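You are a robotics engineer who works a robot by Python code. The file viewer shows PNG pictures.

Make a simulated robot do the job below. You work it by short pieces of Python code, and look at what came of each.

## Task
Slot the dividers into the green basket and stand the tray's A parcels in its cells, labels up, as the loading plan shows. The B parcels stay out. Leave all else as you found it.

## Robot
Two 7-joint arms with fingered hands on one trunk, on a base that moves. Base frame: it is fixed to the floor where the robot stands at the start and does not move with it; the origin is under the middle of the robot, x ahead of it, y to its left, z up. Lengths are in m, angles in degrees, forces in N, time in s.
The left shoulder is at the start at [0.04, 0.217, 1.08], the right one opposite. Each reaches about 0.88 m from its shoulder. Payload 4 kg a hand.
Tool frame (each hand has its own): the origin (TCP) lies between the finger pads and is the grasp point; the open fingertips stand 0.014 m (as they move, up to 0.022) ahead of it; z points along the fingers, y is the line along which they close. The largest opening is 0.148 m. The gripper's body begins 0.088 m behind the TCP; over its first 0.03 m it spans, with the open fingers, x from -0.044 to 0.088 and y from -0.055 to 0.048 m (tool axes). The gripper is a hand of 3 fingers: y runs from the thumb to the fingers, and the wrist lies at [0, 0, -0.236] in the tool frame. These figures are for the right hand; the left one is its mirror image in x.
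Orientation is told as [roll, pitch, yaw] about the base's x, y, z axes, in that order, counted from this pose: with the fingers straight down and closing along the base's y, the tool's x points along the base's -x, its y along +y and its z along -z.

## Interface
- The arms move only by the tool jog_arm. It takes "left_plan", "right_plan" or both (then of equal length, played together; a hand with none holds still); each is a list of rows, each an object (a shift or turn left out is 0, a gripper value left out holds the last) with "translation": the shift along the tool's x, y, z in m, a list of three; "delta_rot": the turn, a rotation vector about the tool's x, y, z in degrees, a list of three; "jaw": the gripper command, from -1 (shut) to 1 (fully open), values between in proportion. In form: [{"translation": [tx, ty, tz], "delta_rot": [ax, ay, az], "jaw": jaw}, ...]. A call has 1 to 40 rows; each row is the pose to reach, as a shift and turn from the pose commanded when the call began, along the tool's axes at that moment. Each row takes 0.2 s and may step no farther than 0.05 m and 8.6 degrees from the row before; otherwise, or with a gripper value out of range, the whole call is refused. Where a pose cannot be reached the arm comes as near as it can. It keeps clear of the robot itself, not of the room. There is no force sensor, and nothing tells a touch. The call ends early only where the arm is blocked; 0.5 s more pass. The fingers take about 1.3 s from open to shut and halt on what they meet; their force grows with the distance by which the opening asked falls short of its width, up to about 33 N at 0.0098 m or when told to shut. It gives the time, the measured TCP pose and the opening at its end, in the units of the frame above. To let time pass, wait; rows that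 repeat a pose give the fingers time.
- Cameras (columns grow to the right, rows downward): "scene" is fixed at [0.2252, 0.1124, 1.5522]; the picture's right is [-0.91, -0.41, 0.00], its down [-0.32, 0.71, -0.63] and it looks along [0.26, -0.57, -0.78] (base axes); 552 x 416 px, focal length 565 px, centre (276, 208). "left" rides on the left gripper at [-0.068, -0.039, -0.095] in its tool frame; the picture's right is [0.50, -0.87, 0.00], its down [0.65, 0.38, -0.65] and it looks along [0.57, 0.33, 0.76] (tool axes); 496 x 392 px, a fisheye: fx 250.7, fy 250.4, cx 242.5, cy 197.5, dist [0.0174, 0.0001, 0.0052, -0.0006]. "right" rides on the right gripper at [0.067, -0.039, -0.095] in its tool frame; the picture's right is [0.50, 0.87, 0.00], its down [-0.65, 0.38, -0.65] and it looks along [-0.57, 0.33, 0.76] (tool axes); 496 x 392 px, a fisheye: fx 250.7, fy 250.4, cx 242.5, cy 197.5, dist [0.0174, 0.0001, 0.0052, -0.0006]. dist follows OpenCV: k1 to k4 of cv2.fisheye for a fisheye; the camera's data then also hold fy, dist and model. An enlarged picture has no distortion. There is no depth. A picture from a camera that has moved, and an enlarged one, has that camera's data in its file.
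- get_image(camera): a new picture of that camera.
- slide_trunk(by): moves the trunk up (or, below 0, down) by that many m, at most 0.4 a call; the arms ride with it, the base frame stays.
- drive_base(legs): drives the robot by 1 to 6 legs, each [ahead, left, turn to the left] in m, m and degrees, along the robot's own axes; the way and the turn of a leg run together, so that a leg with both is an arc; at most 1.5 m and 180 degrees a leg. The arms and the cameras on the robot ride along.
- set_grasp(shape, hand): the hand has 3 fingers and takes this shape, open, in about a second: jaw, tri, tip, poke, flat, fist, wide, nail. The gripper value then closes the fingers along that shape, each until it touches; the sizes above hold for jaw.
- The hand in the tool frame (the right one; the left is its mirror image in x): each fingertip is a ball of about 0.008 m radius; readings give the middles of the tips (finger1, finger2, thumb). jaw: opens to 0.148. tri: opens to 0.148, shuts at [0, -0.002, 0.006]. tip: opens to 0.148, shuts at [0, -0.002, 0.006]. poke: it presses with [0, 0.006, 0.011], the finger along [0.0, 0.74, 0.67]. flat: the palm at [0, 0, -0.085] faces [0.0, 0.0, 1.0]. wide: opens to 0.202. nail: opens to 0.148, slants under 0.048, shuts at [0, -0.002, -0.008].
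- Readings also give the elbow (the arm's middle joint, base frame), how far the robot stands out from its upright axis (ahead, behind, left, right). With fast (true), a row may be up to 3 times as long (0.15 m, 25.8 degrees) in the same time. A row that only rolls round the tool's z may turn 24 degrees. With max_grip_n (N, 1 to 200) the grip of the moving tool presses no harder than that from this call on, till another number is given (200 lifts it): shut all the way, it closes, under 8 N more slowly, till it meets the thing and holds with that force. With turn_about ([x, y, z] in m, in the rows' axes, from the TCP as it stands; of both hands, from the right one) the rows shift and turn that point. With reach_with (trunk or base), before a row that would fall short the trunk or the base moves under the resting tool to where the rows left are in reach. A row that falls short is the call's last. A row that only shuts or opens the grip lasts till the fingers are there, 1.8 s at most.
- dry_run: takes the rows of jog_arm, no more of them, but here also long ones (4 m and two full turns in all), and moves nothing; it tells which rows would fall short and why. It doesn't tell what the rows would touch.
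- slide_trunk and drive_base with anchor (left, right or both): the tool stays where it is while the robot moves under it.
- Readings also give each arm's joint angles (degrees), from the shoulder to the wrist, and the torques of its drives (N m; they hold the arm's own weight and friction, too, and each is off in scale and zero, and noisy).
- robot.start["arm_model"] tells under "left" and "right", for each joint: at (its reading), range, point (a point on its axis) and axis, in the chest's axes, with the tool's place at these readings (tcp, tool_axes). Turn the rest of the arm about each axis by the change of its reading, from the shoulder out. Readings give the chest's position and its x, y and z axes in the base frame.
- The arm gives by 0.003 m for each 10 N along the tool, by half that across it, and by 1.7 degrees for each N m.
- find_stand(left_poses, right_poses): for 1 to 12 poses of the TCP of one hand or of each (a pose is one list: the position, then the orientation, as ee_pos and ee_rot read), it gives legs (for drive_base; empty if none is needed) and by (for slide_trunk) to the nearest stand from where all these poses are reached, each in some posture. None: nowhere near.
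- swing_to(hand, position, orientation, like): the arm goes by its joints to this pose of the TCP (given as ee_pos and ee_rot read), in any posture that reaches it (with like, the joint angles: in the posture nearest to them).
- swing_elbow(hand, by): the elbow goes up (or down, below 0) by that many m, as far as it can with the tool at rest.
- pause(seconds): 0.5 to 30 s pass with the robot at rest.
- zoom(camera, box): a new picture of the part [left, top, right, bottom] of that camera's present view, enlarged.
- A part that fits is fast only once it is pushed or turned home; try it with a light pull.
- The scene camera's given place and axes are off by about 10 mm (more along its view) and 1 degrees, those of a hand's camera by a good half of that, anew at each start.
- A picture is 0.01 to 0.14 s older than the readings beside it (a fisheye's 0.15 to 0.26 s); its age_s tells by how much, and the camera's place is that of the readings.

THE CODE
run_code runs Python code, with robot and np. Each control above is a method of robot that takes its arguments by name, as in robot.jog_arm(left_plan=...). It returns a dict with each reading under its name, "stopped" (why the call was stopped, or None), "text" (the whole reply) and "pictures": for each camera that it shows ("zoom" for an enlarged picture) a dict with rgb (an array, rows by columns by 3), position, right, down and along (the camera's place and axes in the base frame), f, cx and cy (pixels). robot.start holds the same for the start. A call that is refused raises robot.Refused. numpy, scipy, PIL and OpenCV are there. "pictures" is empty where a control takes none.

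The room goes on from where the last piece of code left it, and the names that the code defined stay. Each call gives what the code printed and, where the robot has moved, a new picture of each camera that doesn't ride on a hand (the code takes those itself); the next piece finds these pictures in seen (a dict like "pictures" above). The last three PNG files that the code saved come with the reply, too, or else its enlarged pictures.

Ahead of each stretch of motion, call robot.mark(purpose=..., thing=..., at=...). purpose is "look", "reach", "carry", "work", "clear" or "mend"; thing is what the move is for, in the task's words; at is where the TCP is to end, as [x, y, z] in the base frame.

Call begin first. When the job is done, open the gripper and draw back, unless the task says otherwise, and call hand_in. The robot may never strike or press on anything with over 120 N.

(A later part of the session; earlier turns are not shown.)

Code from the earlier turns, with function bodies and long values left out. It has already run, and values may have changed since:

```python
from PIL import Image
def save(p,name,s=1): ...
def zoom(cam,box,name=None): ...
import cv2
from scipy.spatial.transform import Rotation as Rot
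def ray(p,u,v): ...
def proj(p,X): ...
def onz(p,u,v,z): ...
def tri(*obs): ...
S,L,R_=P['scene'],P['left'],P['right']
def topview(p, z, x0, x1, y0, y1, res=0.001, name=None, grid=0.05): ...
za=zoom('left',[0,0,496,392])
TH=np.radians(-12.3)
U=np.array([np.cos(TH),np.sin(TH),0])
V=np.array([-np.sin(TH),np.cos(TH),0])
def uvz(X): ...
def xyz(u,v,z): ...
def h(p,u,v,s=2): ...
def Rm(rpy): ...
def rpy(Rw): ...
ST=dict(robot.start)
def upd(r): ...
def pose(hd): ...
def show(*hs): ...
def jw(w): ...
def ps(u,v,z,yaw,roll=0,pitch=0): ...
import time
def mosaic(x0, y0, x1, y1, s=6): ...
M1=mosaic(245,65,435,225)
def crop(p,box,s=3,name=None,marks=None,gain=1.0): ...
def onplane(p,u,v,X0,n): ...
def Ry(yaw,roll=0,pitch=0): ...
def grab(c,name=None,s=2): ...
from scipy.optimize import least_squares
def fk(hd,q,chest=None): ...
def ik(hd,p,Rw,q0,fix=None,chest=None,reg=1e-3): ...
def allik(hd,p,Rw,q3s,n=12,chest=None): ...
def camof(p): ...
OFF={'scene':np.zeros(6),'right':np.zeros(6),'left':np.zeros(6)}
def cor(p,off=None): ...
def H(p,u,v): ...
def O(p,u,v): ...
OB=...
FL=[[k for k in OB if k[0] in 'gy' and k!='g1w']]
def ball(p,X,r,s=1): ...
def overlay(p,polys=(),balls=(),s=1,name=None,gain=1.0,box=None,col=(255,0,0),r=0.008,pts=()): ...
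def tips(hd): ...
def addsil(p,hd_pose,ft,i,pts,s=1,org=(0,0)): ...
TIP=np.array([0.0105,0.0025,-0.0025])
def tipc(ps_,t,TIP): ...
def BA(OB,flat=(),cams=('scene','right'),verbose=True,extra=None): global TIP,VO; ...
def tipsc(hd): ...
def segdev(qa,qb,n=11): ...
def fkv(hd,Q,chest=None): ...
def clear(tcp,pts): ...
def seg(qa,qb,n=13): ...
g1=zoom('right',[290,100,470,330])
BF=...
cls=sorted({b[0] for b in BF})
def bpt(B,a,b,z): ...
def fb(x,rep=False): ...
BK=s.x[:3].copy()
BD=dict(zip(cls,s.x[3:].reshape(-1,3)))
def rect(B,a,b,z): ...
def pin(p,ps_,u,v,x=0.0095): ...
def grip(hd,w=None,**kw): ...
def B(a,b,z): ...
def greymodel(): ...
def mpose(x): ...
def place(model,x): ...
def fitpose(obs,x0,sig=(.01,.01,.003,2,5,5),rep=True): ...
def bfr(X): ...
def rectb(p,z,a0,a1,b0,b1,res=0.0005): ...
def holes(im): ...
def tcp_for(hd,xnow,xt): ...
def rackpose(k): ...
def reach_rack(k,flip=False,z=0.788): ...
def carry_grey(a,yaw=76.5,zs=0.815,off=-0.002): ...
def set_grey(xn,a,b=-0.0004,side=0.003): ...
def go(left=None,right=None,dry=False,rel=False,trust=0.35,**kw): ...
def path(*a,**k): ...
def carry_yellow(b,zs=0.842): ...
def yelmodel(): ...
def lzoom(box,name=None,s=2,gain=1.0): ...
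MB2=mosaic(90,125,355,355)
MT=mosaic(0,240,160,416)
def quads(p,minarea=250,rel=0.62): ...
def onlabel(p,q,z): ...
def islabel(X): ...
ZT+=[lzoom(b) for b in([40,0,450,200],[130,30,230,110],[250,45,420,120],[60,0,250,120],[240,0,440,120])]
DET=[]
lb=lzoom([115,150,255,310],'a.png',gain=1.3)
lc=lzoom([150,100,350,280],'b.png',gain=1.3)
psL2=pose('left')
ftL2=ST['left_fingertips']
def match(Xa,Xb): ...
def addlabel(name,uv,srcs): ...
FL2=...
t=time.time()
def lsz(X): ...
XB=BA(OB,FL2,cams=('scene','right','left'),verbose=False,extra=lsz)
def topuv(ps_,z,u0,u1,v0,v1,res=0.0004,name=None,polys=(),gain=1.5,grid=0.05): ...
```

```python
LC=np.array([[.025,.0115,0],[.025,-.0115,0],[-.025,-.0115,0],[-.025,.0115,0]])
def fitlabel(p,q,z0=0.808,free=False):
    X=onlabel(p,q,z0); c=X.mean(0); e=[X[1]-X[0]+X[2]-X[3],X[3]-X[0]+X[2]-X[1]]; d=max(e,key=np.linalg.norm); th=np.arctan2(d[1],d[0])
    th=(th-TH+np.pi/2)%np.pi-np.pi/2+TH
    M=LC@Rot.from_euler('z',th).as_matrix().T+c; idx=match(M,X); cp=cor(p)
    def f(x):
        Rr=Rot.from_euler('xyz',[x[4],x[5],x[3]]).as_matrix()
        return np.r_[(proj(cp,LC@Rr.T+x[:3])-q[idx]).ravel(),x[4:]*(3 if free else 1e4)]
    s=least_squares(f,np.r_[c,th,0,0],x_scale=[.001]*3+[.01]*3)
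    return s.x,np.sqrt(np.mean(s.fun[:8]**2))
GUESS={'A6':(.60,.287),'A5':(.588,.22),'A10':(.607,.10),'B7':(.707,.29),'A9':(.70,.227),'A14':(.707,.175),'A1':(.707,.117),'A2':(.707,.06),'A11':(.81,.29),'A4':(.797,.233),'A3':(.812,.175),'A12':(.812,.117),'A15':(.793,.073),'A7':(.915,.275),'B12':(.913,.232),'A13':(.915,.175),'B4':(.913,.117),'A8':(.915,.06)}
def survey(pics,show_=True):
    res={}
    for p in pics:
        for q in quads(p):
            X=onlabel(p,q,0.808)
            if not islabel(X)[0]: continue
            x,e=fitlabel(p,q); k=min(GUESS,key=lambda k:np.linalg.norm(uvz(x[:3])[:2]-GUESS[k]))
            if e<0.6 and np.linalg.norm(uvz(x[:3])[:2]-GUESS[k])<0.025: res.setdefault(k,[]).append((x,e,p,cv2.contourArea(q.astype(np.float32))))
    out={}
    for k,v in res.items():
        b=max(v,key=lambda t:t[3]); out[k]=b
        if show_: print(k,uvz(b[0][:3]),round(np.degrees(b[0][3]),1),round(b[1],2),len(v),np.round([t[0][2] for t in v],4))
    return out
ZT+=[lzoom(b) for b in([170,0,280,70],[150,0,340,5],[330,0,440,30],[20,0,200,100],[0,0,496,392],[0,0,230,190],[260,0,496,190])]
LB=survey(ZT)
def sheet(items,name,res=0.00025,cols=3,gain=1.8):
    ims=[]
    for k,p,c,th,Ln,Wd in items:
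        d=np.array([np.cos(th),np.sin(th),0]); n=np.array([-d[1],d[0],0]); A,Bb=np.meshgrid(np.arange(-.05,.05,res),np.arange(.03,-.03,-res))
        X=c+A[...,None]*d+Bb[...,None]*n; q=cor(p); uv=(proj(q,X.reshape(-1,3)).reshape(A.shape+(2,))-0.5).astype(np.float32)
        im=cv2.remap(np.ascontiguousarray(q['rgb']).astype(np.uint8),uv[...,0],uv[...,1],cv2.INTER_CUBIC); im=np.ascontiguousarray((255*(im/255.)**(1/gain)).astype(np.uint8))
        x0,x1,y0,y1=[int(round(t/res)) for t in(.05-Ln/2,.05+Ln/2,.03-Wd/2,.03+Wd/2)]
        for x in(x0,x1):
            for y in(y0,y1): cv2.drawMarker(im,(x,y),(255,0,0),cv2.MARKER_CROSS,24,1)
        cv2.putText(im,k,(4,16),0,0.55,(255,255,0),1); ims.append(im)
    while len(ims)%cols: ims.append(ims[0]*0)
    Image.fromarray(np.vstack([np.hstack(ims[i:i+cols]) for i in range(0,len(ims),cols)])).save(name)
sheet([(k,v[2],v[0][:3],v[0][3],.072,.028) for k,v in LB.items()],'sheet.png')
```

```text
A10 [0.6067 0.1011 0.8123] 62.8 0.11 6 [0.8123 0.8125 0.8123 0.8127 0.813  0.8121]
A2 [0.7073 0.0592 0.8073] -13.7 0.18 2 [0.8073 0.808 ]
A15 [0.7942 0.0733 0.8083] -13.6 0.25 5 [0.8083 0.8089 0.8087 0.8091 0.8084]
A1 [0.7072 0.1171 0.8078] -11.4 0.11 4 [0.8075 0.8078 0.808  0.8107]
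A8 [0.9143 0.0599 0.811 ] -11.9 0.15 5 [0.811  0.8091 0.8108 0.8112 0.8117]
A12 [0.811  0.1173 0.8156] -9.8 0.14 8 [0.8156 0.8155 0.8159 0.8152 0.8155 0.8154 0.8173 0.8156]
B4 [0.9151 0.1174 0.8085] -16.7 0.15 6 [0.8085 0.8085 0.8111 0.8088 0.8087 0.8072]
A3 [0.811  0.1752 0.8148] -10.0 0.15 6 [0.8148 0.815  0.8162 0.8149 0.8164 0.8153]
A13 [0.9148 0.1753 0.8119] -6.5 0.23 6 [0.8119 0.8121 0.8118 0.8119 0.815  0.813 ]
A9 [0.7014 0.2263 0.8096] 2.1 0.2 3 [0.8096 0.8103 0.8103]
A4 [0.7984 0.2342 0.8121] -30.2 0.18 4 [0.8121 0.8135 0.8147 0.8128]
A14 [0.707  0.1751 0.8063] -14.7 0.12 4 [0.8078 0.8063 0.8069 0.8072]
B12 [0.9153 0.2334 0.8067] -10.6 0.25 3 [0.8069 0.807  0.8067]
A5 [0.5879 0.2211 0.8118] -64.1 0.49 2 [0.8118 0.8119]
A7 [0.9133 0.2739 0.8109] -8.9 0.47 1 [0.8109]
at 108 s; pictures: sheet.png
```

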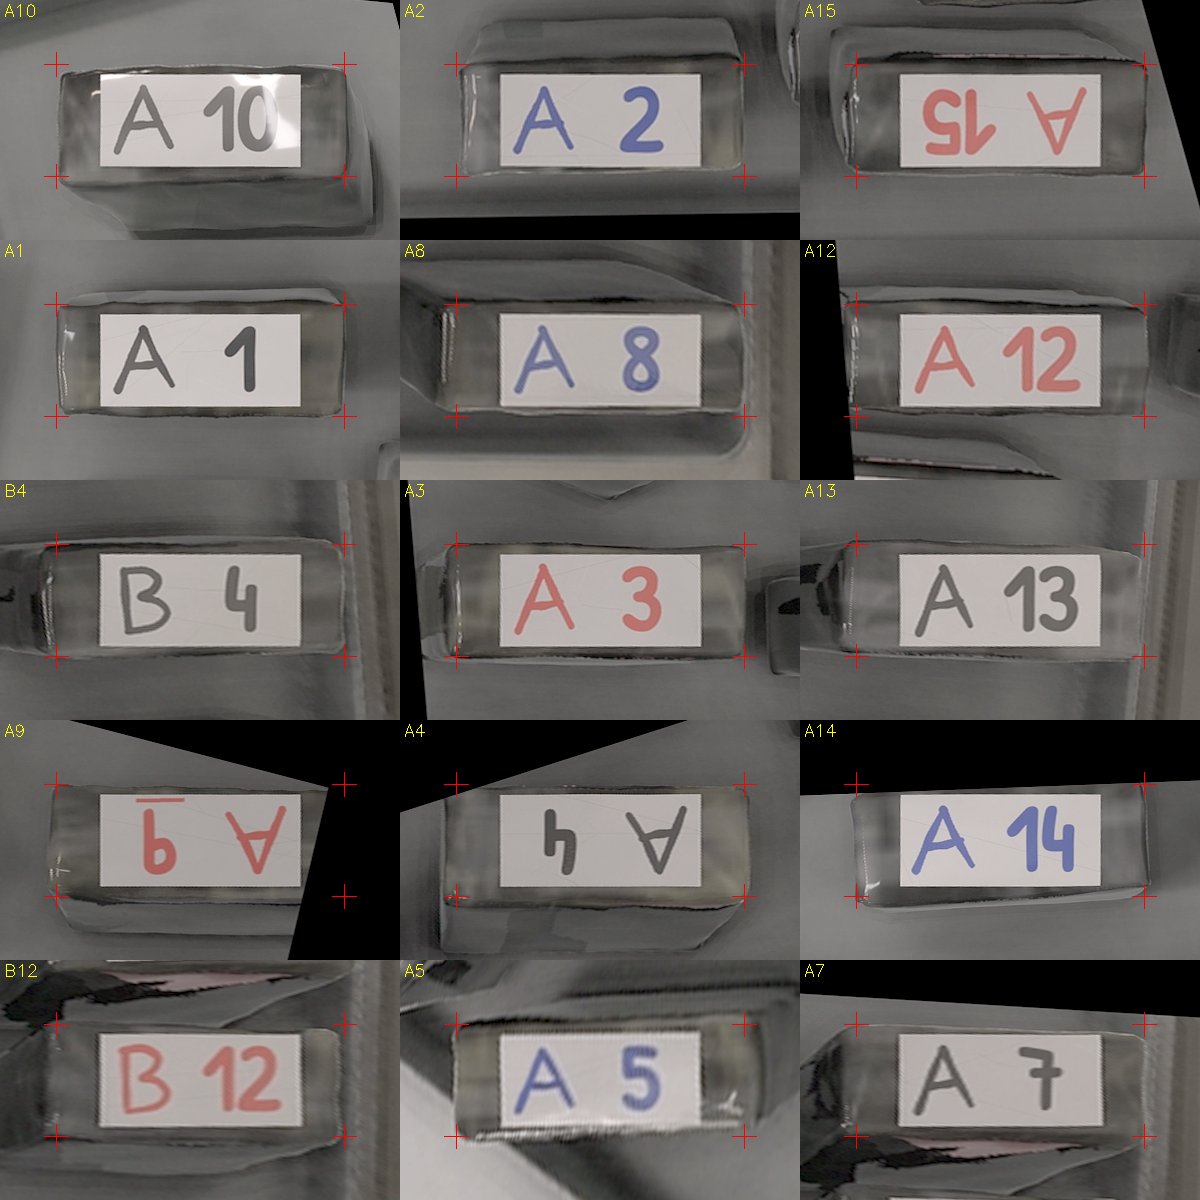

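```python
BF=[b for b in BF if not(b[0]=='bb' and b[3] is g1)]
s=least_squares(fb,np.r_[BK,np.concatenate([BD[k] for k in cls])],loss='soft_l1',x_scale=0.001); print(uvz([*s.x[:2],0]),np.degrees(s.x[2])); BK=s.x[:3].copy()
ADJ={'A10':(.001,-.0012,.5,.072,.028),'A2':(.0005,.001,1.5,.071,.028),'A15':(-.0007,.0007,-.5,.0745,.029),'A1':(.0005,.0002,0,.072,.028),'A8':(-.0012,.0007,-1.2,.074,.0275),'A12':(-.0004,.0006,-2.3,.074,.028),'A3':(-.0006,-.0007,-1,.074,.0285),'A13':(-.0012,-.0004,-1.7,.074,.028),'A9':(-.0006,-.0009,0,.074,.029),'A4':(-.001,-.0015,-.5,.076,.0295),'A14':(0,-.0007,2.8,.073,.0275),'A5':(.0015,.0009,2.2,.075,.029),'A7':(-.0012,-.0006,-1.2,.075,.028),'B12':(-.001,-.0017,-.5,.073,.0285),'B4':(-.001,.001,.5,.074,.028)}
TZ=0.754; FZ=0.756
PC={}
def setparcel(k,x):
    a=ADJ.get(k,(0,0,0,.074,.028)); th=x[3]; d=np.array([np.cos(th),np.sin(th),0]); n=np.array([-d[1],d[0],0])
    c=x[:3]+a[0]*d+a[1]*n; PC[k]=dict(c=c,th=np.degrees(th)+a[2],L=a[3],W=a[4],H=c[2]-TZ,where=PC.get(k,{}).get('where','tray'))
for k,v in LB.items(): setparcel(k,v[0])
for k,(u,v) in{'A6':(.60,.291),'B7':(.707,.291),'A11':(.81,.291)}.items(): setparcel(k,np.r_[xyz(u,v,.81),TH])
FR=np.array([.008,.0105,.023,.0277,.04,.054,.082])
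PIPr=np.array([.043,.0446,.053,.0561,.062,.066,.0657]);PIPz=np.array([-.041,-.0411,-.0433,-.0443,-.047,-.049,-.051]);DIPr=np.array([.0215,.0235,.0333,.0376,.048,.059,.0775]);DIPz=np.array([-.0152,-.0154,-.0164,-.0174,-.0185,-.0195,-.0206])
def handsph(rs,hd='left'):
    out=[]
    for r,ang in zip(np.broadcast_to(rs,3),(30,150,270)):
        e=np.array([np.cos(np.radians(ang)),np.sin(np.radians(ang)),0]); t=np.array([-e[1],e[0],0]); Z=np.array([0,0,1.])
        ch=[e*(r+.0023)+Z*.004,e*np.interp(r,FR,DIPr)+Z*np.interp(r,FR,DIPz),e*np.interp(r,FR,PIPr)+Z*np.interp(r,FR,PIPz),e*.039-Z*.086]
        for s_ in np.linspace(0,.6,4): out.append([*(ch[0]+(ch[1]-ch[0])*s_),.0103])
        for a,b in((ch[1],ch[2]),(ch[2],ch[3])):
            for s_ in np.linspace(0,1,6):
                for w in(-.004,.004): out.append([*(a+(b-a)*s_+w*t),.0088])
    out.append([0,0,-.125,.05]); out.append([(-1 if hd=='left' else 1)*.074,-.043,-.103,.022])
    return np.array(out)
def dbox(X,c,th,hs):
    Y=(X-c)@Rot.from_euler('z',th,degrees=True).as_matrix(); q=np.abs(Y)-hs
    return np.linalg.norm(np.maximum(q,0),axis=1)+np.minimum(q.max(1),0)
GA=[-.0632,-.0206,.0228,.0657]
def dbasket(X):
    Y=np.array([bfr(x) for x in X]); a,b,z=np.abs(Y[:,0]),np.abs(Y[:,1]),Y[:,2]
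    zz=np.clip(z,.75,.843); ha=.1117+(zz-.7615)*.148; hb=.145+(zz-.7615)*.148; rc=.018+(zz-.7615)*.08
    q=np.stack([a-(ha-rc),b-(hb-rc)],1); sd=np.linalg.norm(np.maximum(q,0),axis=1)+np.minimum(q.max(1),0)-rc
    lat=np.where(sd<0,-sd,np.maximum(sd-.012,0)); top=np.where((a<.058)&(b>.12),.858,.843)
    return np.hypot(lat*.99,np.maximum(z-top,0))
def clearance(p,Rw,rs,skip=(),det=False):
    s_=handsph(rs); X=s_[:,:3]@Rw.T+p; R=s_[:,3]; D={'basket':(dbasket(X)-R).min()}
    yb=np.degrees(BK[2])
    D['grey']=min((dbox(X,B(a,0,.776),yb,np.array([.0015,.1446,.02]))-R).min() for a in GA)
    D['yellow']=min((dbox(X,B(.001,b,.776),yb,np.array([.1116,.0015,.02]))-R).min() for b in(.047,-.047))
    for k,P_ in PC.items():
        if k not in skip: D[k]=(dbox(X,P_['c']-[0,0,P_['H']/2],P_['th'],np.array([P_['L'],P_['W'],P_['H']])/2)-R).min()
    ks=sorted(D,key=D.get)
    return [(k,round(float(D[k]),4)) for k in ks[:3]] if det else D[ks[0]]
def rgrip(k): return (PC[k]['W']+0.01615)/1.5
def pickpose(k,psi,along=0.0,depth=0.004,dr=0.004):
    P_=PC[k]; y=P_['th']+180*round((psi-P_['th'])/180); Rw=Ry(y); d=np.array([np.cos(np.radians(P_['th'])),np.sin(np.radians(P_['th'])),0]); r=rgrip(k)
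    p=P_['c']+along*d+Rw[:,1]*(r/4+0.0006+dr/5)-[0,0,depth]
    return p,Rw,y,r+dr
ROW={1:-.0860,2:-.0419,3:.0011,4:.0442,5:.0880}; COL={'L':.0905,'M':0,'R':-.0905}
PLAN={'A1':'1L','A2':'1M','A3':'1R','A6':'2L','A5':'2M','A4':'2R','A7':'3L','A8':'3M','A9':'3R','A12':'4L','A11':'4M','A10':'4R','A13':'5L','A14':'5M','A15':'5R'}
def placepose(k,psi,held,lean=0.0,da=0.0,db=0.0,dr=0.0025,margin=0.0012,rs=None):
    """held: parcel top-centre and axes in the tool frame. Lowest clear pose; lean: top towards +a (deg)."""
    ph,Rh=held; r_,c_=int(PLAN[k][0]),PLAN[k][1]; H_=PC[k]['H']
    Rb=Rot.from_euler('z',BK[2]).as_matrix(); Rl=Rb@Rot.from_euler('y',lean,degrees=True).as_matrix()@Rb.T
    best=None
    for f in(90,-90):
        Rp=Rl@Rb@Rot.from_euler('z',f,degrees=True).as_matrix(); Rw=Rp@Rh.T
        e=Rot.from_matrix(Rw@Ry(psi).T).magnitude()
        if best is None or e<best[0]: best=(e,Rp,Rw)
    _,Rp,Rw=best; r=rgrip(k)
    for drop in np.arange(0.0,0.04,0.0005):
        top=B(ROW[r_]+da,COL[c_]+db,FZ+drop+PC[k]['W']/2*abs(np.sin(np.radians(lean))))+Rp[:,2]*H_-np.array([Rp[0,2],Rp[1,2],0])*0.015
        p=top-Rw@ph
        if min(clearance(p,Rw,x,(k,)) for x in(rs or (r,r+dr)))>margin: break
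    return p,Rw,drop
def nominal_held(k,psi,along=0,depth=0.004):
    p,Rw,y,r=pickpose(k,psi,along,depth,dr=0); return Rw.T@(PC[k]['c']-p),Rw.T@Rot.from_euler('z',PC[k]['th'],degrees=True).as_matrix()
import copy
PC0=copy.deepcopy(PC)
for k,psi,al,pl,lean in[('A10',63,0,-102,0),('A9',2,.004,78,0),('A2',168,0,78,8),('A1',168,0,78,8),('A14',-12,0,-102,-8)]:
    p,Rw,y,r=pickpose(k,psi,al,dr=0.003); print(k,'pick',round(y,1),clearance(p,Rw,r,(k,),True))
    for ln in sorted({0,lean/2,lean}):
        p,Rw,drop=placepose(k,pl,nominal_held(k,psi,al),ln); print('    lean',ln,'drop',round(drop,4),bfr(p),clearance(p,Rw,rgrip(k)+.0025,(k,),True))
    PC[k].update(c=B(ROW[int(PLAN[k][0])],COL[PLAN[k][1]],FZ+PC[k]['H']),th=77.7)
PC=PC0
for uv in [(205,191),(225,222),(243,255)]: print('wall base',uvz(onz(cor(L),*uv,0.0)))
```

```text
[ 0.5901 -0.2166  0.    ] -12.320798985053878
A10 pick 63.3 [('A1', 0.0264), ('A2', 0.0312), ('A5', 0.0323)]
    lean 0 drop 0.0015 [ 0.0522 -0.0905  0.8118] [('grey', 0.0017), ('yellow', 0.0068), ('basket', 0.0102)]
A9 pick 2.1 [('A14', 0.0001), ('B7', 0.0051), ('A4', 0.0225)]
    lean 0 drop 0.022 [-0.007  -0.0865  0.8296] [('A10', 0.0012), ('basket', 0.0148), ('grey', 0.0194)]
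A2 pick 167.8 [('A1', 0.0034), ('A15', 0.0216), ('A12', 0.0542)]
    lean 0 drop 0.036 [-0.094   0.      0.8413] [('basket', 0.0013), ('grey', 0.031), ('yellow', 0.0339)]
    lean 4.0 drop 0.0205 [-0.0915  0.      0.8272] [('basket', 0.0012), ('grey', 0.0148), ('yellow', 0.0222)]
    lean 8 drop 0.008 [-0.0891  0.      0.8158] [('grey', 0.0023), ('basket', 0.0025), ('yellow', 0.0139)]
A1 pick 168.6 [('A14', 0.0043), ('A15', 0.0053), ('A12', 0.0215)]
    lean 0 drop 0.0355 [-0.094   0.0905  0.8413] [('basket', 0.0013), ('A2', 0.0291), ('grey', 0.0311)]
    lean 4.0 drop 0.02 [-0.0915  0.0905  0.8272] [('basket', 0.0013), ('grey', 0.0149), ('A2', 0.0205)]
    lean 8 drop 0.007 [-0.089   0.0905  0.8154] [('grey', 0.0019), ('basket', 0.0025), ('yellow', 0.0114)]
A14 pick -11.9 [('A4', 0.0201), ('A3', 0.0223), ('A5', 0.0342)]
    lean -8 drop 0.0135 [ 0.0912 -0.      0.8204] [('basket', 0.0013), ('grey', 0.0065), ('yellow', 0.0176)]
    lean -4.0 drop 0.0305 [ 0.0935 -0.      0.8362] [('basket', 0.0012), ('grey', 0.0238), ('yellow', 0.0304)]
    lean 0 drop 0.0395 [ 0.0959 -0.      0.8438] [('basket', -0.0001), ('grey', 0.0336), ('yellow', 0.0364)]
wall base [-0.136   0.4831  0.    ]
wall base [-0.3896  0.4666  0.    ]
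wall base [-0.7344  0.4682  0.    ]
at 108 s; pictures: none, as the robot has not moved
```

```python
def parcel_clear(p,Rw,held,k):
    ph,Rh=held; P_=PC[k]; c=p+Rw@ph; Rp=Rw@Rh
    pts=np.array([[x*P_['L']/2,y*P_['W']/2,-z*P_['H']] for x in(-1,0,1) for y in(-1,1) for z in np.linspace(0,1,9)])@Rp.T+c
    yb=np.degrees(BK[2])
    d=[dbasket(pts).min()]+[dbox(pts,B(a,0,.776),yb,np.array([.0015,.1446,.02])).min() for a in GA]+[dbox(pts,B(.001,b,.776),yb,np.array([.1116,.0015,.02])).min() for b in(.047,-.047)]
    return min(d)
def bestplace(k,psi,held,leans=(0,-4,4,-6,6,-8,8,-10,10),**kw):
    out=[]
    for ln in leans:
        for da in(0,-.0015,.0015):
            p,Rw,drop=placepose(k,psi,held,ln,da,**kw); pc=min(parcel_clear(p+[0,0,z],Rw,held,k) for z in(0,.01))
            if pc>0.003: out.append((drop+0.0009*abs(ln)+0.7*abs(da),ln,da,drop,pc,p,Rw))
    b=min(out,key=lambda t:t[0]); print(k,'place lean',b[1],'da',b[2],'drop',round(b[3],4),'parcel clear',round(b[4],4),clearance(b[5],b[6],rgrip(k)+.0025,(k,),True))
    return b[5],b[6]
def yawway(y0,y1,f): return y0+(y1-y0)*f
YAW={'left':108.0}
def wopen(r): return 2*(r-0.008)
def to_hover(k,psi,along=0.0,dr=0.004,hz=0.04,dry=False,zt=0.90):
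    p,Rw,y,r=pickpose(k,psi,along,dr=dr); p0,R0_=pose('left'); y0=YAW['left']; wp=[]
    if p0[2]<zt-0.01:
        wp+=[(p0+[0,0,0.012]-R0_[:,2]*0.012,None,None,0.02)]; p0=p0+[0,0,zt-p0[2]]-np.r_[R0_[:2,2],0]*0.02; wp+=[(p0,Ry(y0))]
    ov=p.copy(); ov[2]=zt; mids=[p0+(ov-p0)*0.5]
    if uvz(ov)[0]>0.74 and uvz(p0)[1]<0.0: mids=[xyz(0.70,0.03+0.25*(uvz(ov)[1]-0.05),zt)]
    f=np.linalg.norm(mids[0]-p0)/(np.linalg.norm(mids[0]-p0)+np.linalg.norm(ov-mids[0]))
    wp+=[(mids[0],Ry(yawway(y0,y,f))),(ov,Rw,jw(wopen(r))),(p+[0,0,hz],None,None,0.035)]
    kw=dict(wmax=8.0) if abs(y-y0)<110 else dict(wmax=14,fast=True)
    if not go(left=wp,dry=True,wmax=kw['wmax']) or dry: return False
    robot.mark(purpose='reach',thing='parcel '+k[0]+' '+k[1:],at=list(map(float,p)))
    go(left=wp,**kw); YAW['left']=y; show('left'); return True
def look(k,name='a.png'):
    pics=[lzoom(b) for b in([140,20,350,200],[170,60,320,200],[60,0,430,200])]
    res=survey(pics); P_=PC[k]
    def boxpoly(P_): 
        Rr=Rot.from_euler('z',P_['th'],degrees=True).as_matrix(); return [P_['c']+Rr@np.array([x*P_['L']/2,y*P_['W']/2,0]) for x,y in[(1,1),(1,-1),(-1,-1),(-1,1),(1,1)]]
    overlay(pics[0],s=2,name=name,gain=1.5,polys=[boxpoly(Q) for Q in PC.values() if Q['where']=='tray' and np.linalg.norm(Q['c']-P_['c'])<0.11])
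    if k in res and k in LB: print('label moved by',uvz(res[k][0][:3]-LB[k][0][:3]),np.degrees(res[k][0][3]-LB[k][0][3]))
    return res,pics
to_hover('A2',168); res,pics=look('A2')
```

```text
every row is in reach
left xyz [0.7008, -0.1012, 0.8453] uvz [0.7063 0.0504 0.8453] rot [-0.1, 0.0, 168.0] w 0.0505 q [85.8, 27.9, -82.2, 77.6, -134.0, 116.4, 100.6] elbow [0.5003 0.2415 1.0651]
t 110.7 stopped None base [0.0931, -0.1435, -12.1] chest [0.0978, -0.1455, 1.0825]
A2 [0.7076 0.0582 0.8003] -13.9 0.41 3 [0.8004 0.8003 0.8007]
A1 [0.7075 0.1159 0.8017] -11.3 0.12 1 [0.8017]
A14 [0.7076 0.1739 0.8006] -14.7 0.06 1 [0.8006]
A8 [0.9137 0.0588 0.8031] -11.8 0.12 1 [0.8031]
A15 [0.794  0.0724 0.8015] -13.5 0.13 1 [0.8015]
label moved by [ 0.0003 -0.0009 -0.007 ] -0.141720256548989
at 111 s; pictures: scene, a.png
```

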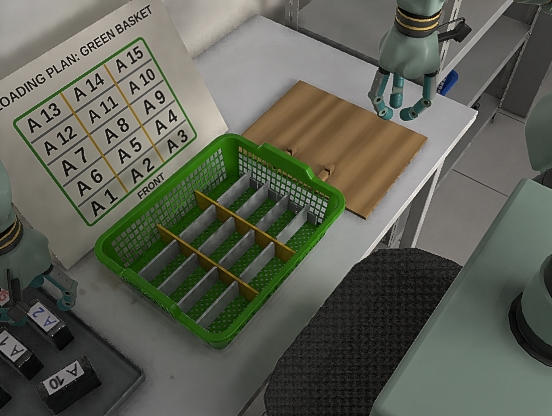

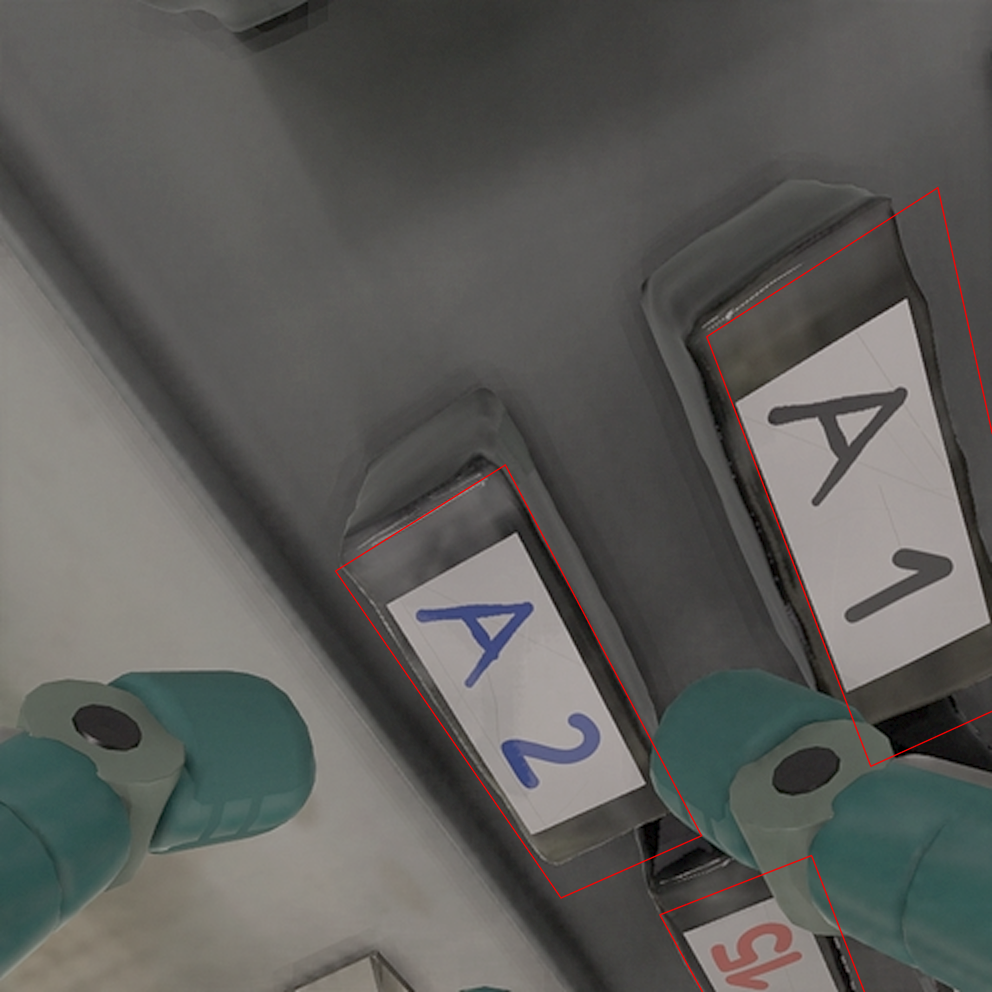

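```python
print(pics[0]['age_s'],pics[0]['position'])
r=robot.get_image(camera='left'); print(r['text']); upd(r)
res,pics=look('A2'); print(pics[0]['age_s'],pics[0]['position'])
MT2=mosaic(0,255,110,370); overlay(MT2,balls=tipsc('left'),r=TIP[0],name='b.png',gain=1.4);
```

```text
0.241 [ 0.6448 -0.0491  0.9397]
taken
A2 [0.7076 0.0582 0.8003] -13.9 0.42 3 [0.8004 0.8003 0.8007]
A1 [0.7075 0.1159 0.8017] -11.3 0.12 1 [0.8017]
A14 [0.7077 0.1741 0.8002] -14.8 0.2 1 [0.8002]
A8 [0.9137 0.0588 0.8031] -11.8 0.12 1 [0.8031]
A15 [0.7941 0.0724 0.8015] -13.5 0.12 1 [0.8015]
label moved by [ 0.0003 -0.0009 -0.0069] -0.1397214026590748
0.241 [ 0.6448 -0.0491  0.9397]
at 111 s; pictures: a.png, b.png
```

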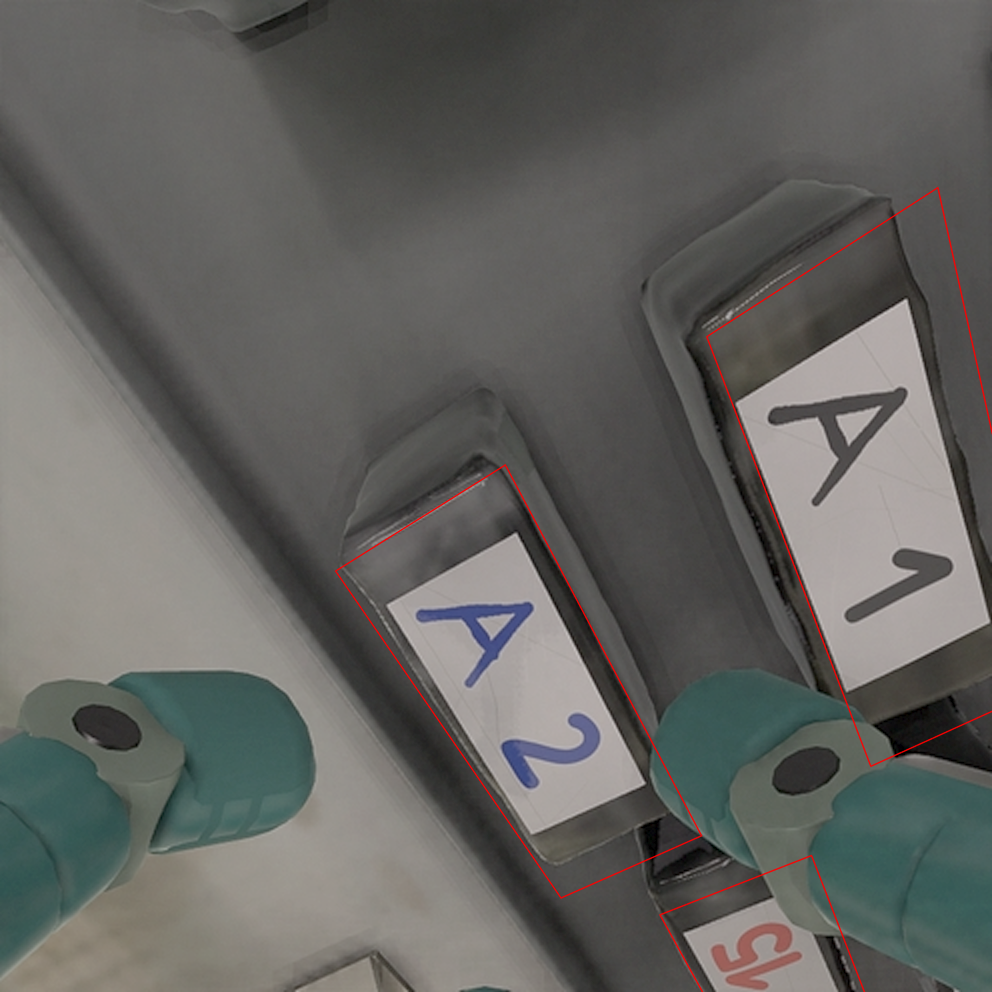

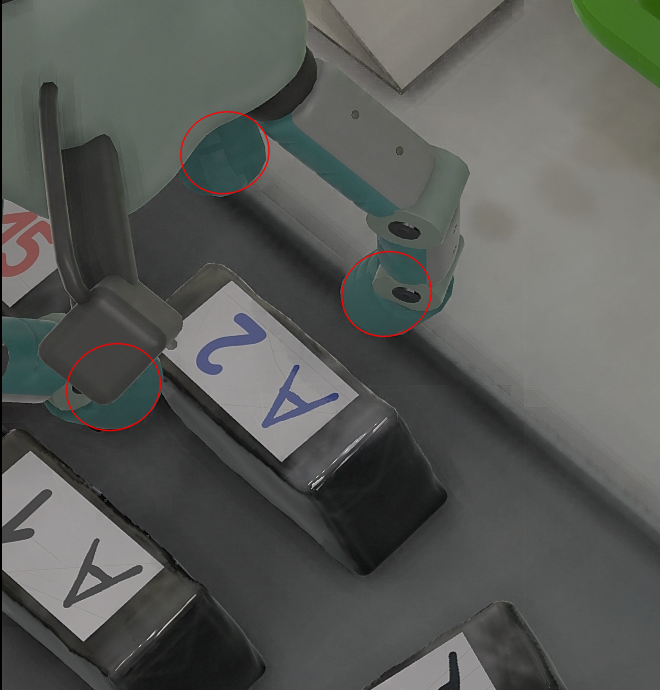

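```python
upd(robot.pause(seconds=0.5)); show('left')
res,pics=look('A2'); print(pics[0]['age_s'],pics[0]['position'])
```

```text
left xyz [0.7012, -0.101, 0.8451] uvz [0.7066 0.0507 0.8451] rot [-0.1, 0.1, 168.0] w 0.0505 q [85.7, 27.9, -82.2, 77.5, -134.1, 116.3, 100.5] elbow [0.5003 0.2415 1.0651]
t 111.2 stopped None base [0.093, -0.1435, -12.1] chest [0.0977, -0.1454, 1.0825]
A2 [0.7085 0.0591 0.8069] -13.8 0.39 3 [0.8071 0.8069 0.8073]
A14 [0.7088 0.1752 0.8065] -15.0 0.24 1 [0.8065]
A8 [0.9152 0.0595 0.8093] -11.9 0.14 1 [0.8093]
A15 [0.7951 0.0732 0.8079] -13.6 0.16 1 [0.8079]
label moved by [ 0.0012 -0.     -0.0004] -0.03610674565835109
0.249 [ 0.6452 -0.0488  0.9394]
at 111 s; pictures: scene, a.png
```

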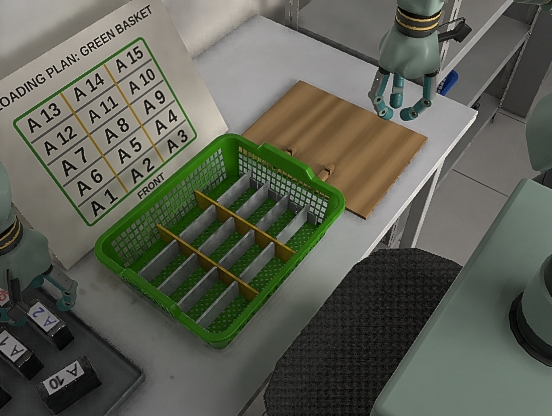

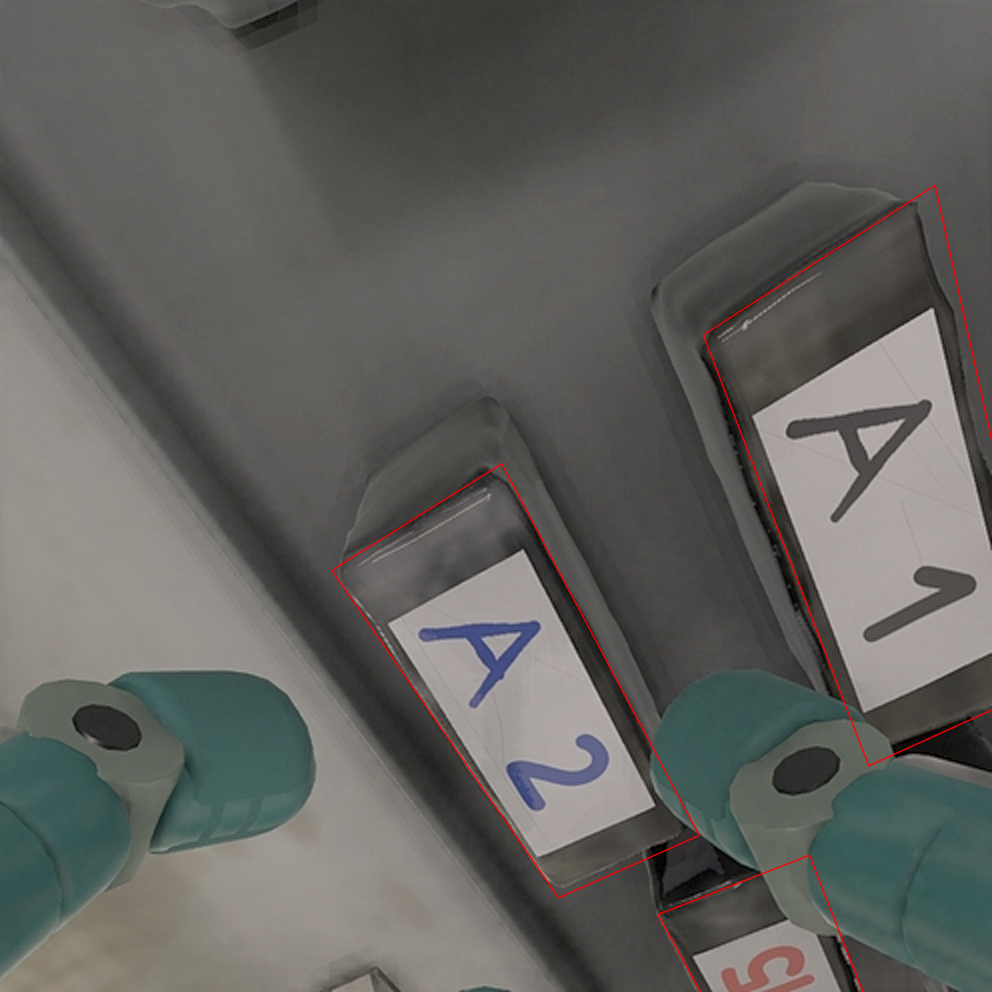

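```python
def inhand(k,name='a.png',held=None):
    p,Rw=pose('left'); pics=[lzoom(b) for b in([170,100,320,260],[140,60,350,280])]; out=None
    ph,Rh=held; c=p+Rw@ph; Rp=Rw@Rh; P_=PC[k]
    poly=[c+Rp@np.array([x*P_['L']/2,y*P_['W']/2,0]) for x,y in[(1,1),(1,-1),(-1,-1),(-1,1),(1,1)]]
    a=ADJ.get(k,(0,0,0)); lab=[c+Rp@(Rot.from_euler('z',-a[2],degrees=True).as_matrix()@(x-[a[0],a[1],0])) for x in LC[[0,1,2,3,0]]]
    overlay(pics[1],s=2,name=name,gain=1.5,polys=[poly,lab]); return pics
def descend_grip(k,psi,along=0.0,dr=0.004,force=15):
    p,Rw,y,r=pickpose(k,psi,along,dr=dr)
    go(left=[(p,Rw,None,0.016)]); e=pose('left')[0]-p; print('pick error uvz',uvz(e))
    grip('left',max_grip_n=force); print('width',ST['left_gripper_width'],ST['left_fingertips'])
    return heldnow(k)
def heldnow(k):
    p,Rw=pose('left'); f=np.array(ST['left_fingertips']); ph=Rw.T@(PC[k]['c']-p); Rh=Rw.T@Rot.from_euler('z',PC[k]['th'],degrees=True).as_matrix()
    yc=((f[0,1]+f[1,1])/2-0.00865+f[2,1]+0.0075)/2; print('held',ph,'from tips y',round(yc,4),'gap',round((f[0,1]+f[1,1])/2-0.00865-f[2,1]-0.0075,4))
    ph[1]=yc; return ph,Rh
def carry(k,psi,held,hz=None,zt=0.935,**kw):
    p,Rw=bestplace(k,psi,held,**kw); p0,R0_=pose('left'); y0=YAW['left']
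    up=p0.copy(); up[2]=zt; ov=p.copy(); ov[2]=zt; mid=(up+ov)/2
    if uvz(up)[0]>0.74: mid=xyz(0.70,0.03+0.25*(uvz(up)[1]-0.05),zt)
    f=np.linalg.norm(mid-up)/(np.linalg.norm(mid-up)+np.linalg.norm(ov-mid))
    hz=hz if hz is not None else 0.868-p[2]
    Rm_=Ry(yawway(y0,psi,f))
    wp=[(p0+[0,0,0.03],None,None,0.02),(p0+[0,0,0.075],None,None,0.04),(up,None)]
    if abs(psi-y0)>200: wp+=[((up+mid)/2,Ry(yawway(y0,psi,f/2))),(mid,Rm_),((mid+ov)/2,Ry(yawway(y0,psi,(1+f)/2)))]
    else: wp+=[(mid,Rm_)]
    wp+=[(ov+np.r_[Rw[:2,2],0]*-0.05,Rw),(p-Rw[:,2]*(hz+0.012),None,None,0.035),(p-Rw[:,2]*hz,None,None,0.012)]
    kw=dict(wmax=8.0) if abs(psi-y0)<110 else dict(wmax=13,fast=True)
    if not go(left=wp,dry=True,wmax=kw['wmax']): return None
    robot.mark(purpose='carry',thing='parcel '+k[0]+' '+k[1:],at=list(map(float,p)))
    go(left=wp,**kw); YAW['left']=psi; show('left'); print(ST['left_fingertips']); PC[k]['where']='hand'; PC[k]['c']=np.array([0,0,5.]); return p,Rw
def boxlines(c,Rp,P_):
    v=lambda x,y,z:c+Rp@np.array([x*P_['L']/2,y*P_['W']/2,-z*P_['H']]); q=[(1,1),(1,-1),(-1,-1),(-1,1),(1,1)]
    return [[v(x,y,z) for x,y in q] for z in(0,1)]+[[v(x,y,0),v(x,y,1)] for x,y in q[:4]]
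def scenecheck(k,held,name='b.png'):
    p,Rw=pose('left'); c=p+Rw@held[0]; uv=proj(cor(S),c)[0]; x0=int(np.clip(uv[0]-70,0,412)); y0=int(np.clip(uv[1]-50,0,306))
    M=mosaic(x0,y0,x0+140,y0+110); overlay(M,polys=boxlines(c,Rw@held[1],PC[k]),name=name,gain=1.5); return M
k='A2'; held=descend_grip(k,168); inhand(k,'c.png',held)
```

```text
pick error uvz [-0.0004  0.001   0.0006]
width 0.0396 [[-0.0202, 0.0144, 0.0052], [0.0198, 0.014, 0.0055], [0.0004, -0.0291, 0.0062]]
held [ 0.0004 -0.0074 -0.0038] from tips y -0.008 gap 0.0272
at 113 s; pictures: scene, c.png
```

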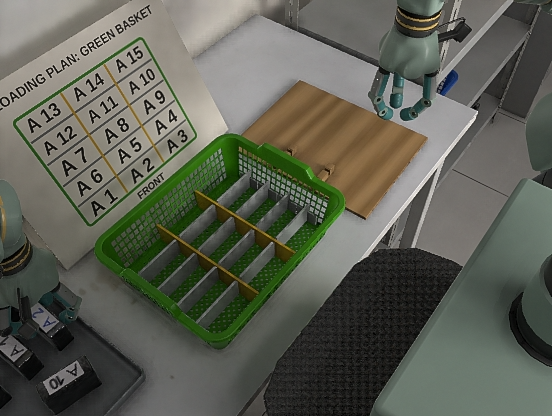

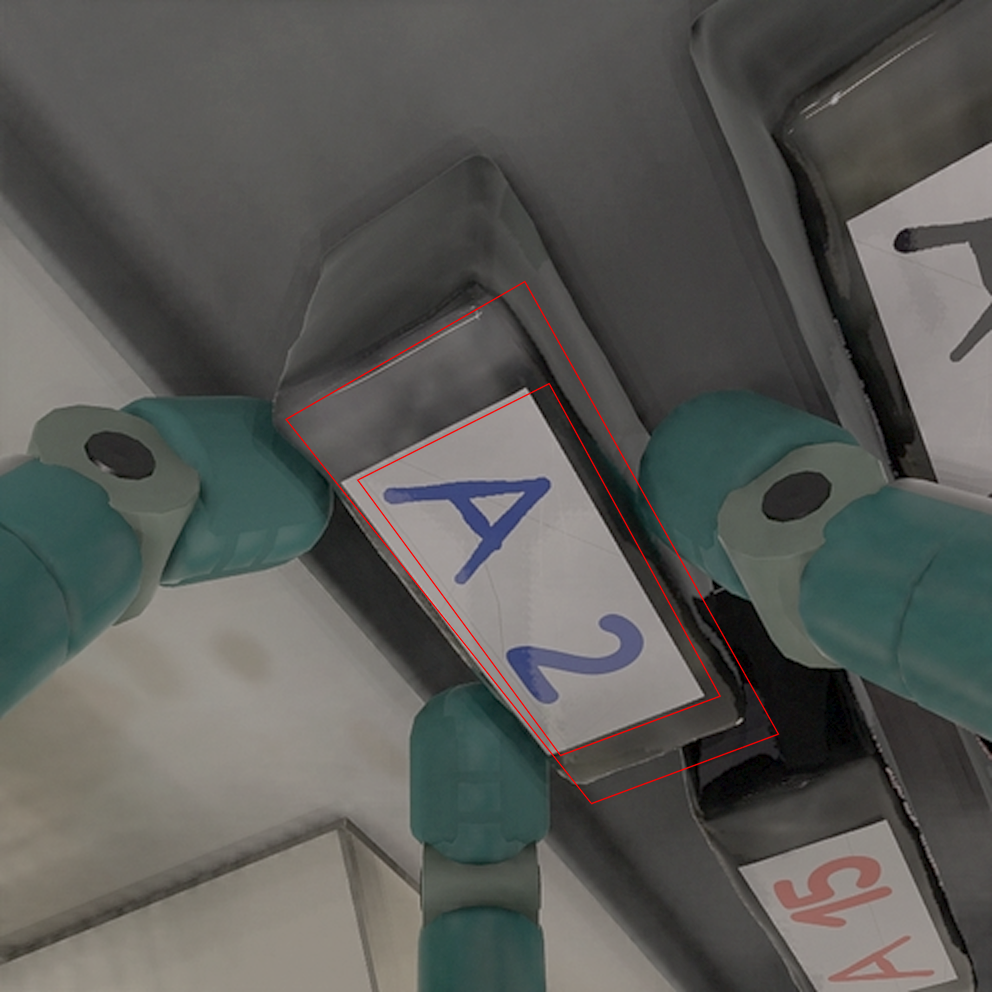

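```python
tgt=carry(k,77.7,held); inhand(k,'a.png',held); scenecheck(k,held);
```

```text
A2 place lean 6 da 0.0015 drop 0.0065 parcel clear 0.004 [('basket', 0.0018), ('grey', 0.0021), ('yellow', 0.0119)]
every row is in reach
left xyz [0.4482, -0.3176, 0.8675] uvz [ 0.5056 -0.2148  0.8675] rot [5.8, 0.1, 77.7] w 0.0356 q [89.9, 0.0, -85.7, 96.8, -121.9, 114.4, 59.4] elbow [0.5265 0.0673 1.0857]
t 117.7 stopped None base [0.093, -0.1435, -12.1] chest [0.097, -0.1474, 1.0824]
[[-0.0103, 0.0114, 0.0022], [0.0098, 0.0125, 0.0018], [0.0004, -0.0291, 0.0062]]
at 118 s; pictures: scene, a.png, b.png
```

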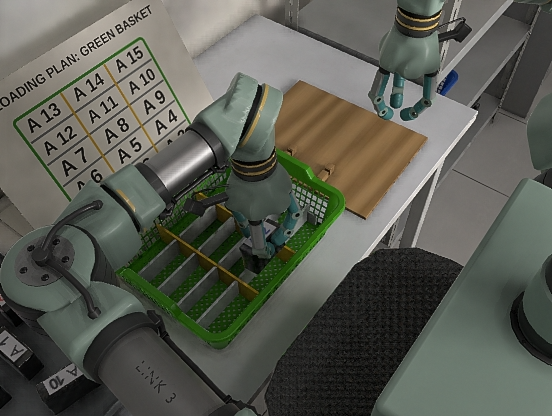

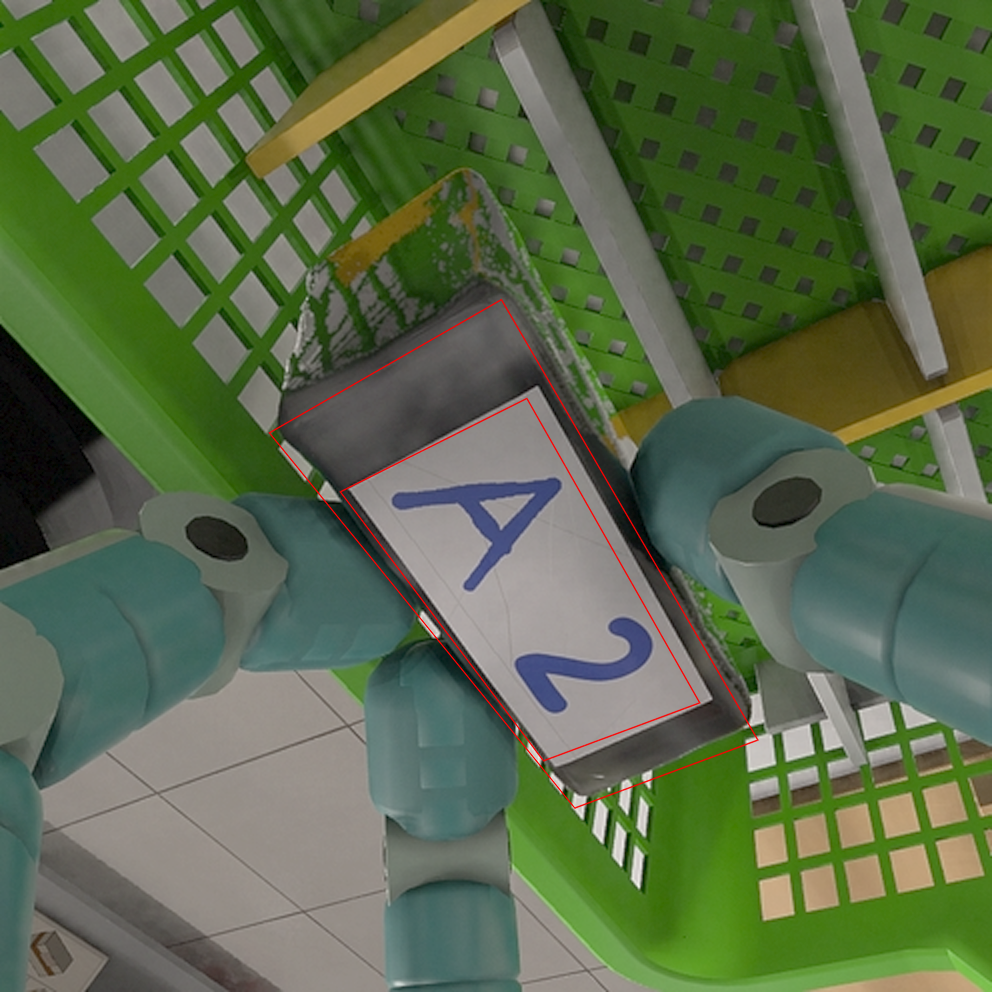

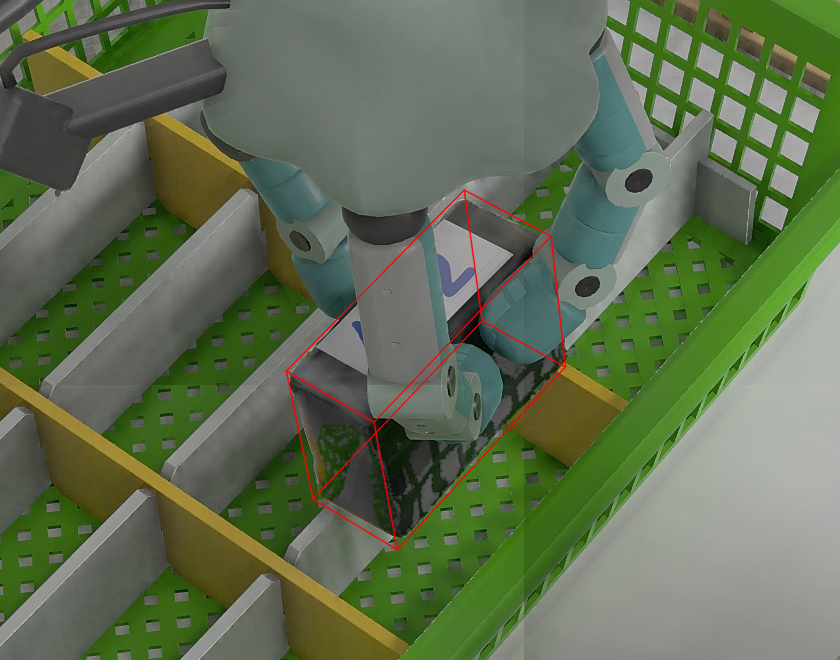

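```python
def put(k,tgt,dr=0.0028):
    p,Rw=tgt
    go(left=[(p,Rw,None,0.014)]); print('place error',bfr(pose('left')[0])-bfr(p),ST['left_fingertips'])
def release(k,dr=0.0028):
    p0,_=pose('left')
    robot.mark(purpose='clear',thing='parcel '+k[0]+' '+k[1:],at=list(map(float,[p0[0],p0[1],0.90])))
    grip('left',wopen(rgrip(k)+dr)); print('open',ST['left_gripper_width'],ST['left_fingertips'])
    PC[k].update(c=B(ROW[int(PLAN[k][0])],COL[PLAN[k][1]],FZ+PC[k]['H']),th=77.7,where='basket')
put(k,tgt); scenecheck(k,held,'b.png'); release(k)
def wide(name='a.png'):
    p=lzoom([90,20,400,300]); overlay(p,s=2,name=name,gain=1.4); return p
wide();
```

```text
place error [ 0.0001  0.0001 -0.0002] [[-0.0103, 0.0114, 0.0022], [0.0098, 0.0125, 0.0018], [0.0004, -0.0291, 0.0062]]
open 0.0495 [[-0.0295, 0.0164, 0.0056], [0.0271, 0.0159, 0.007], [-0.0005, -0.0329, 0.0058]]
at 121 s; pictures: scene, b.png, a.png
```

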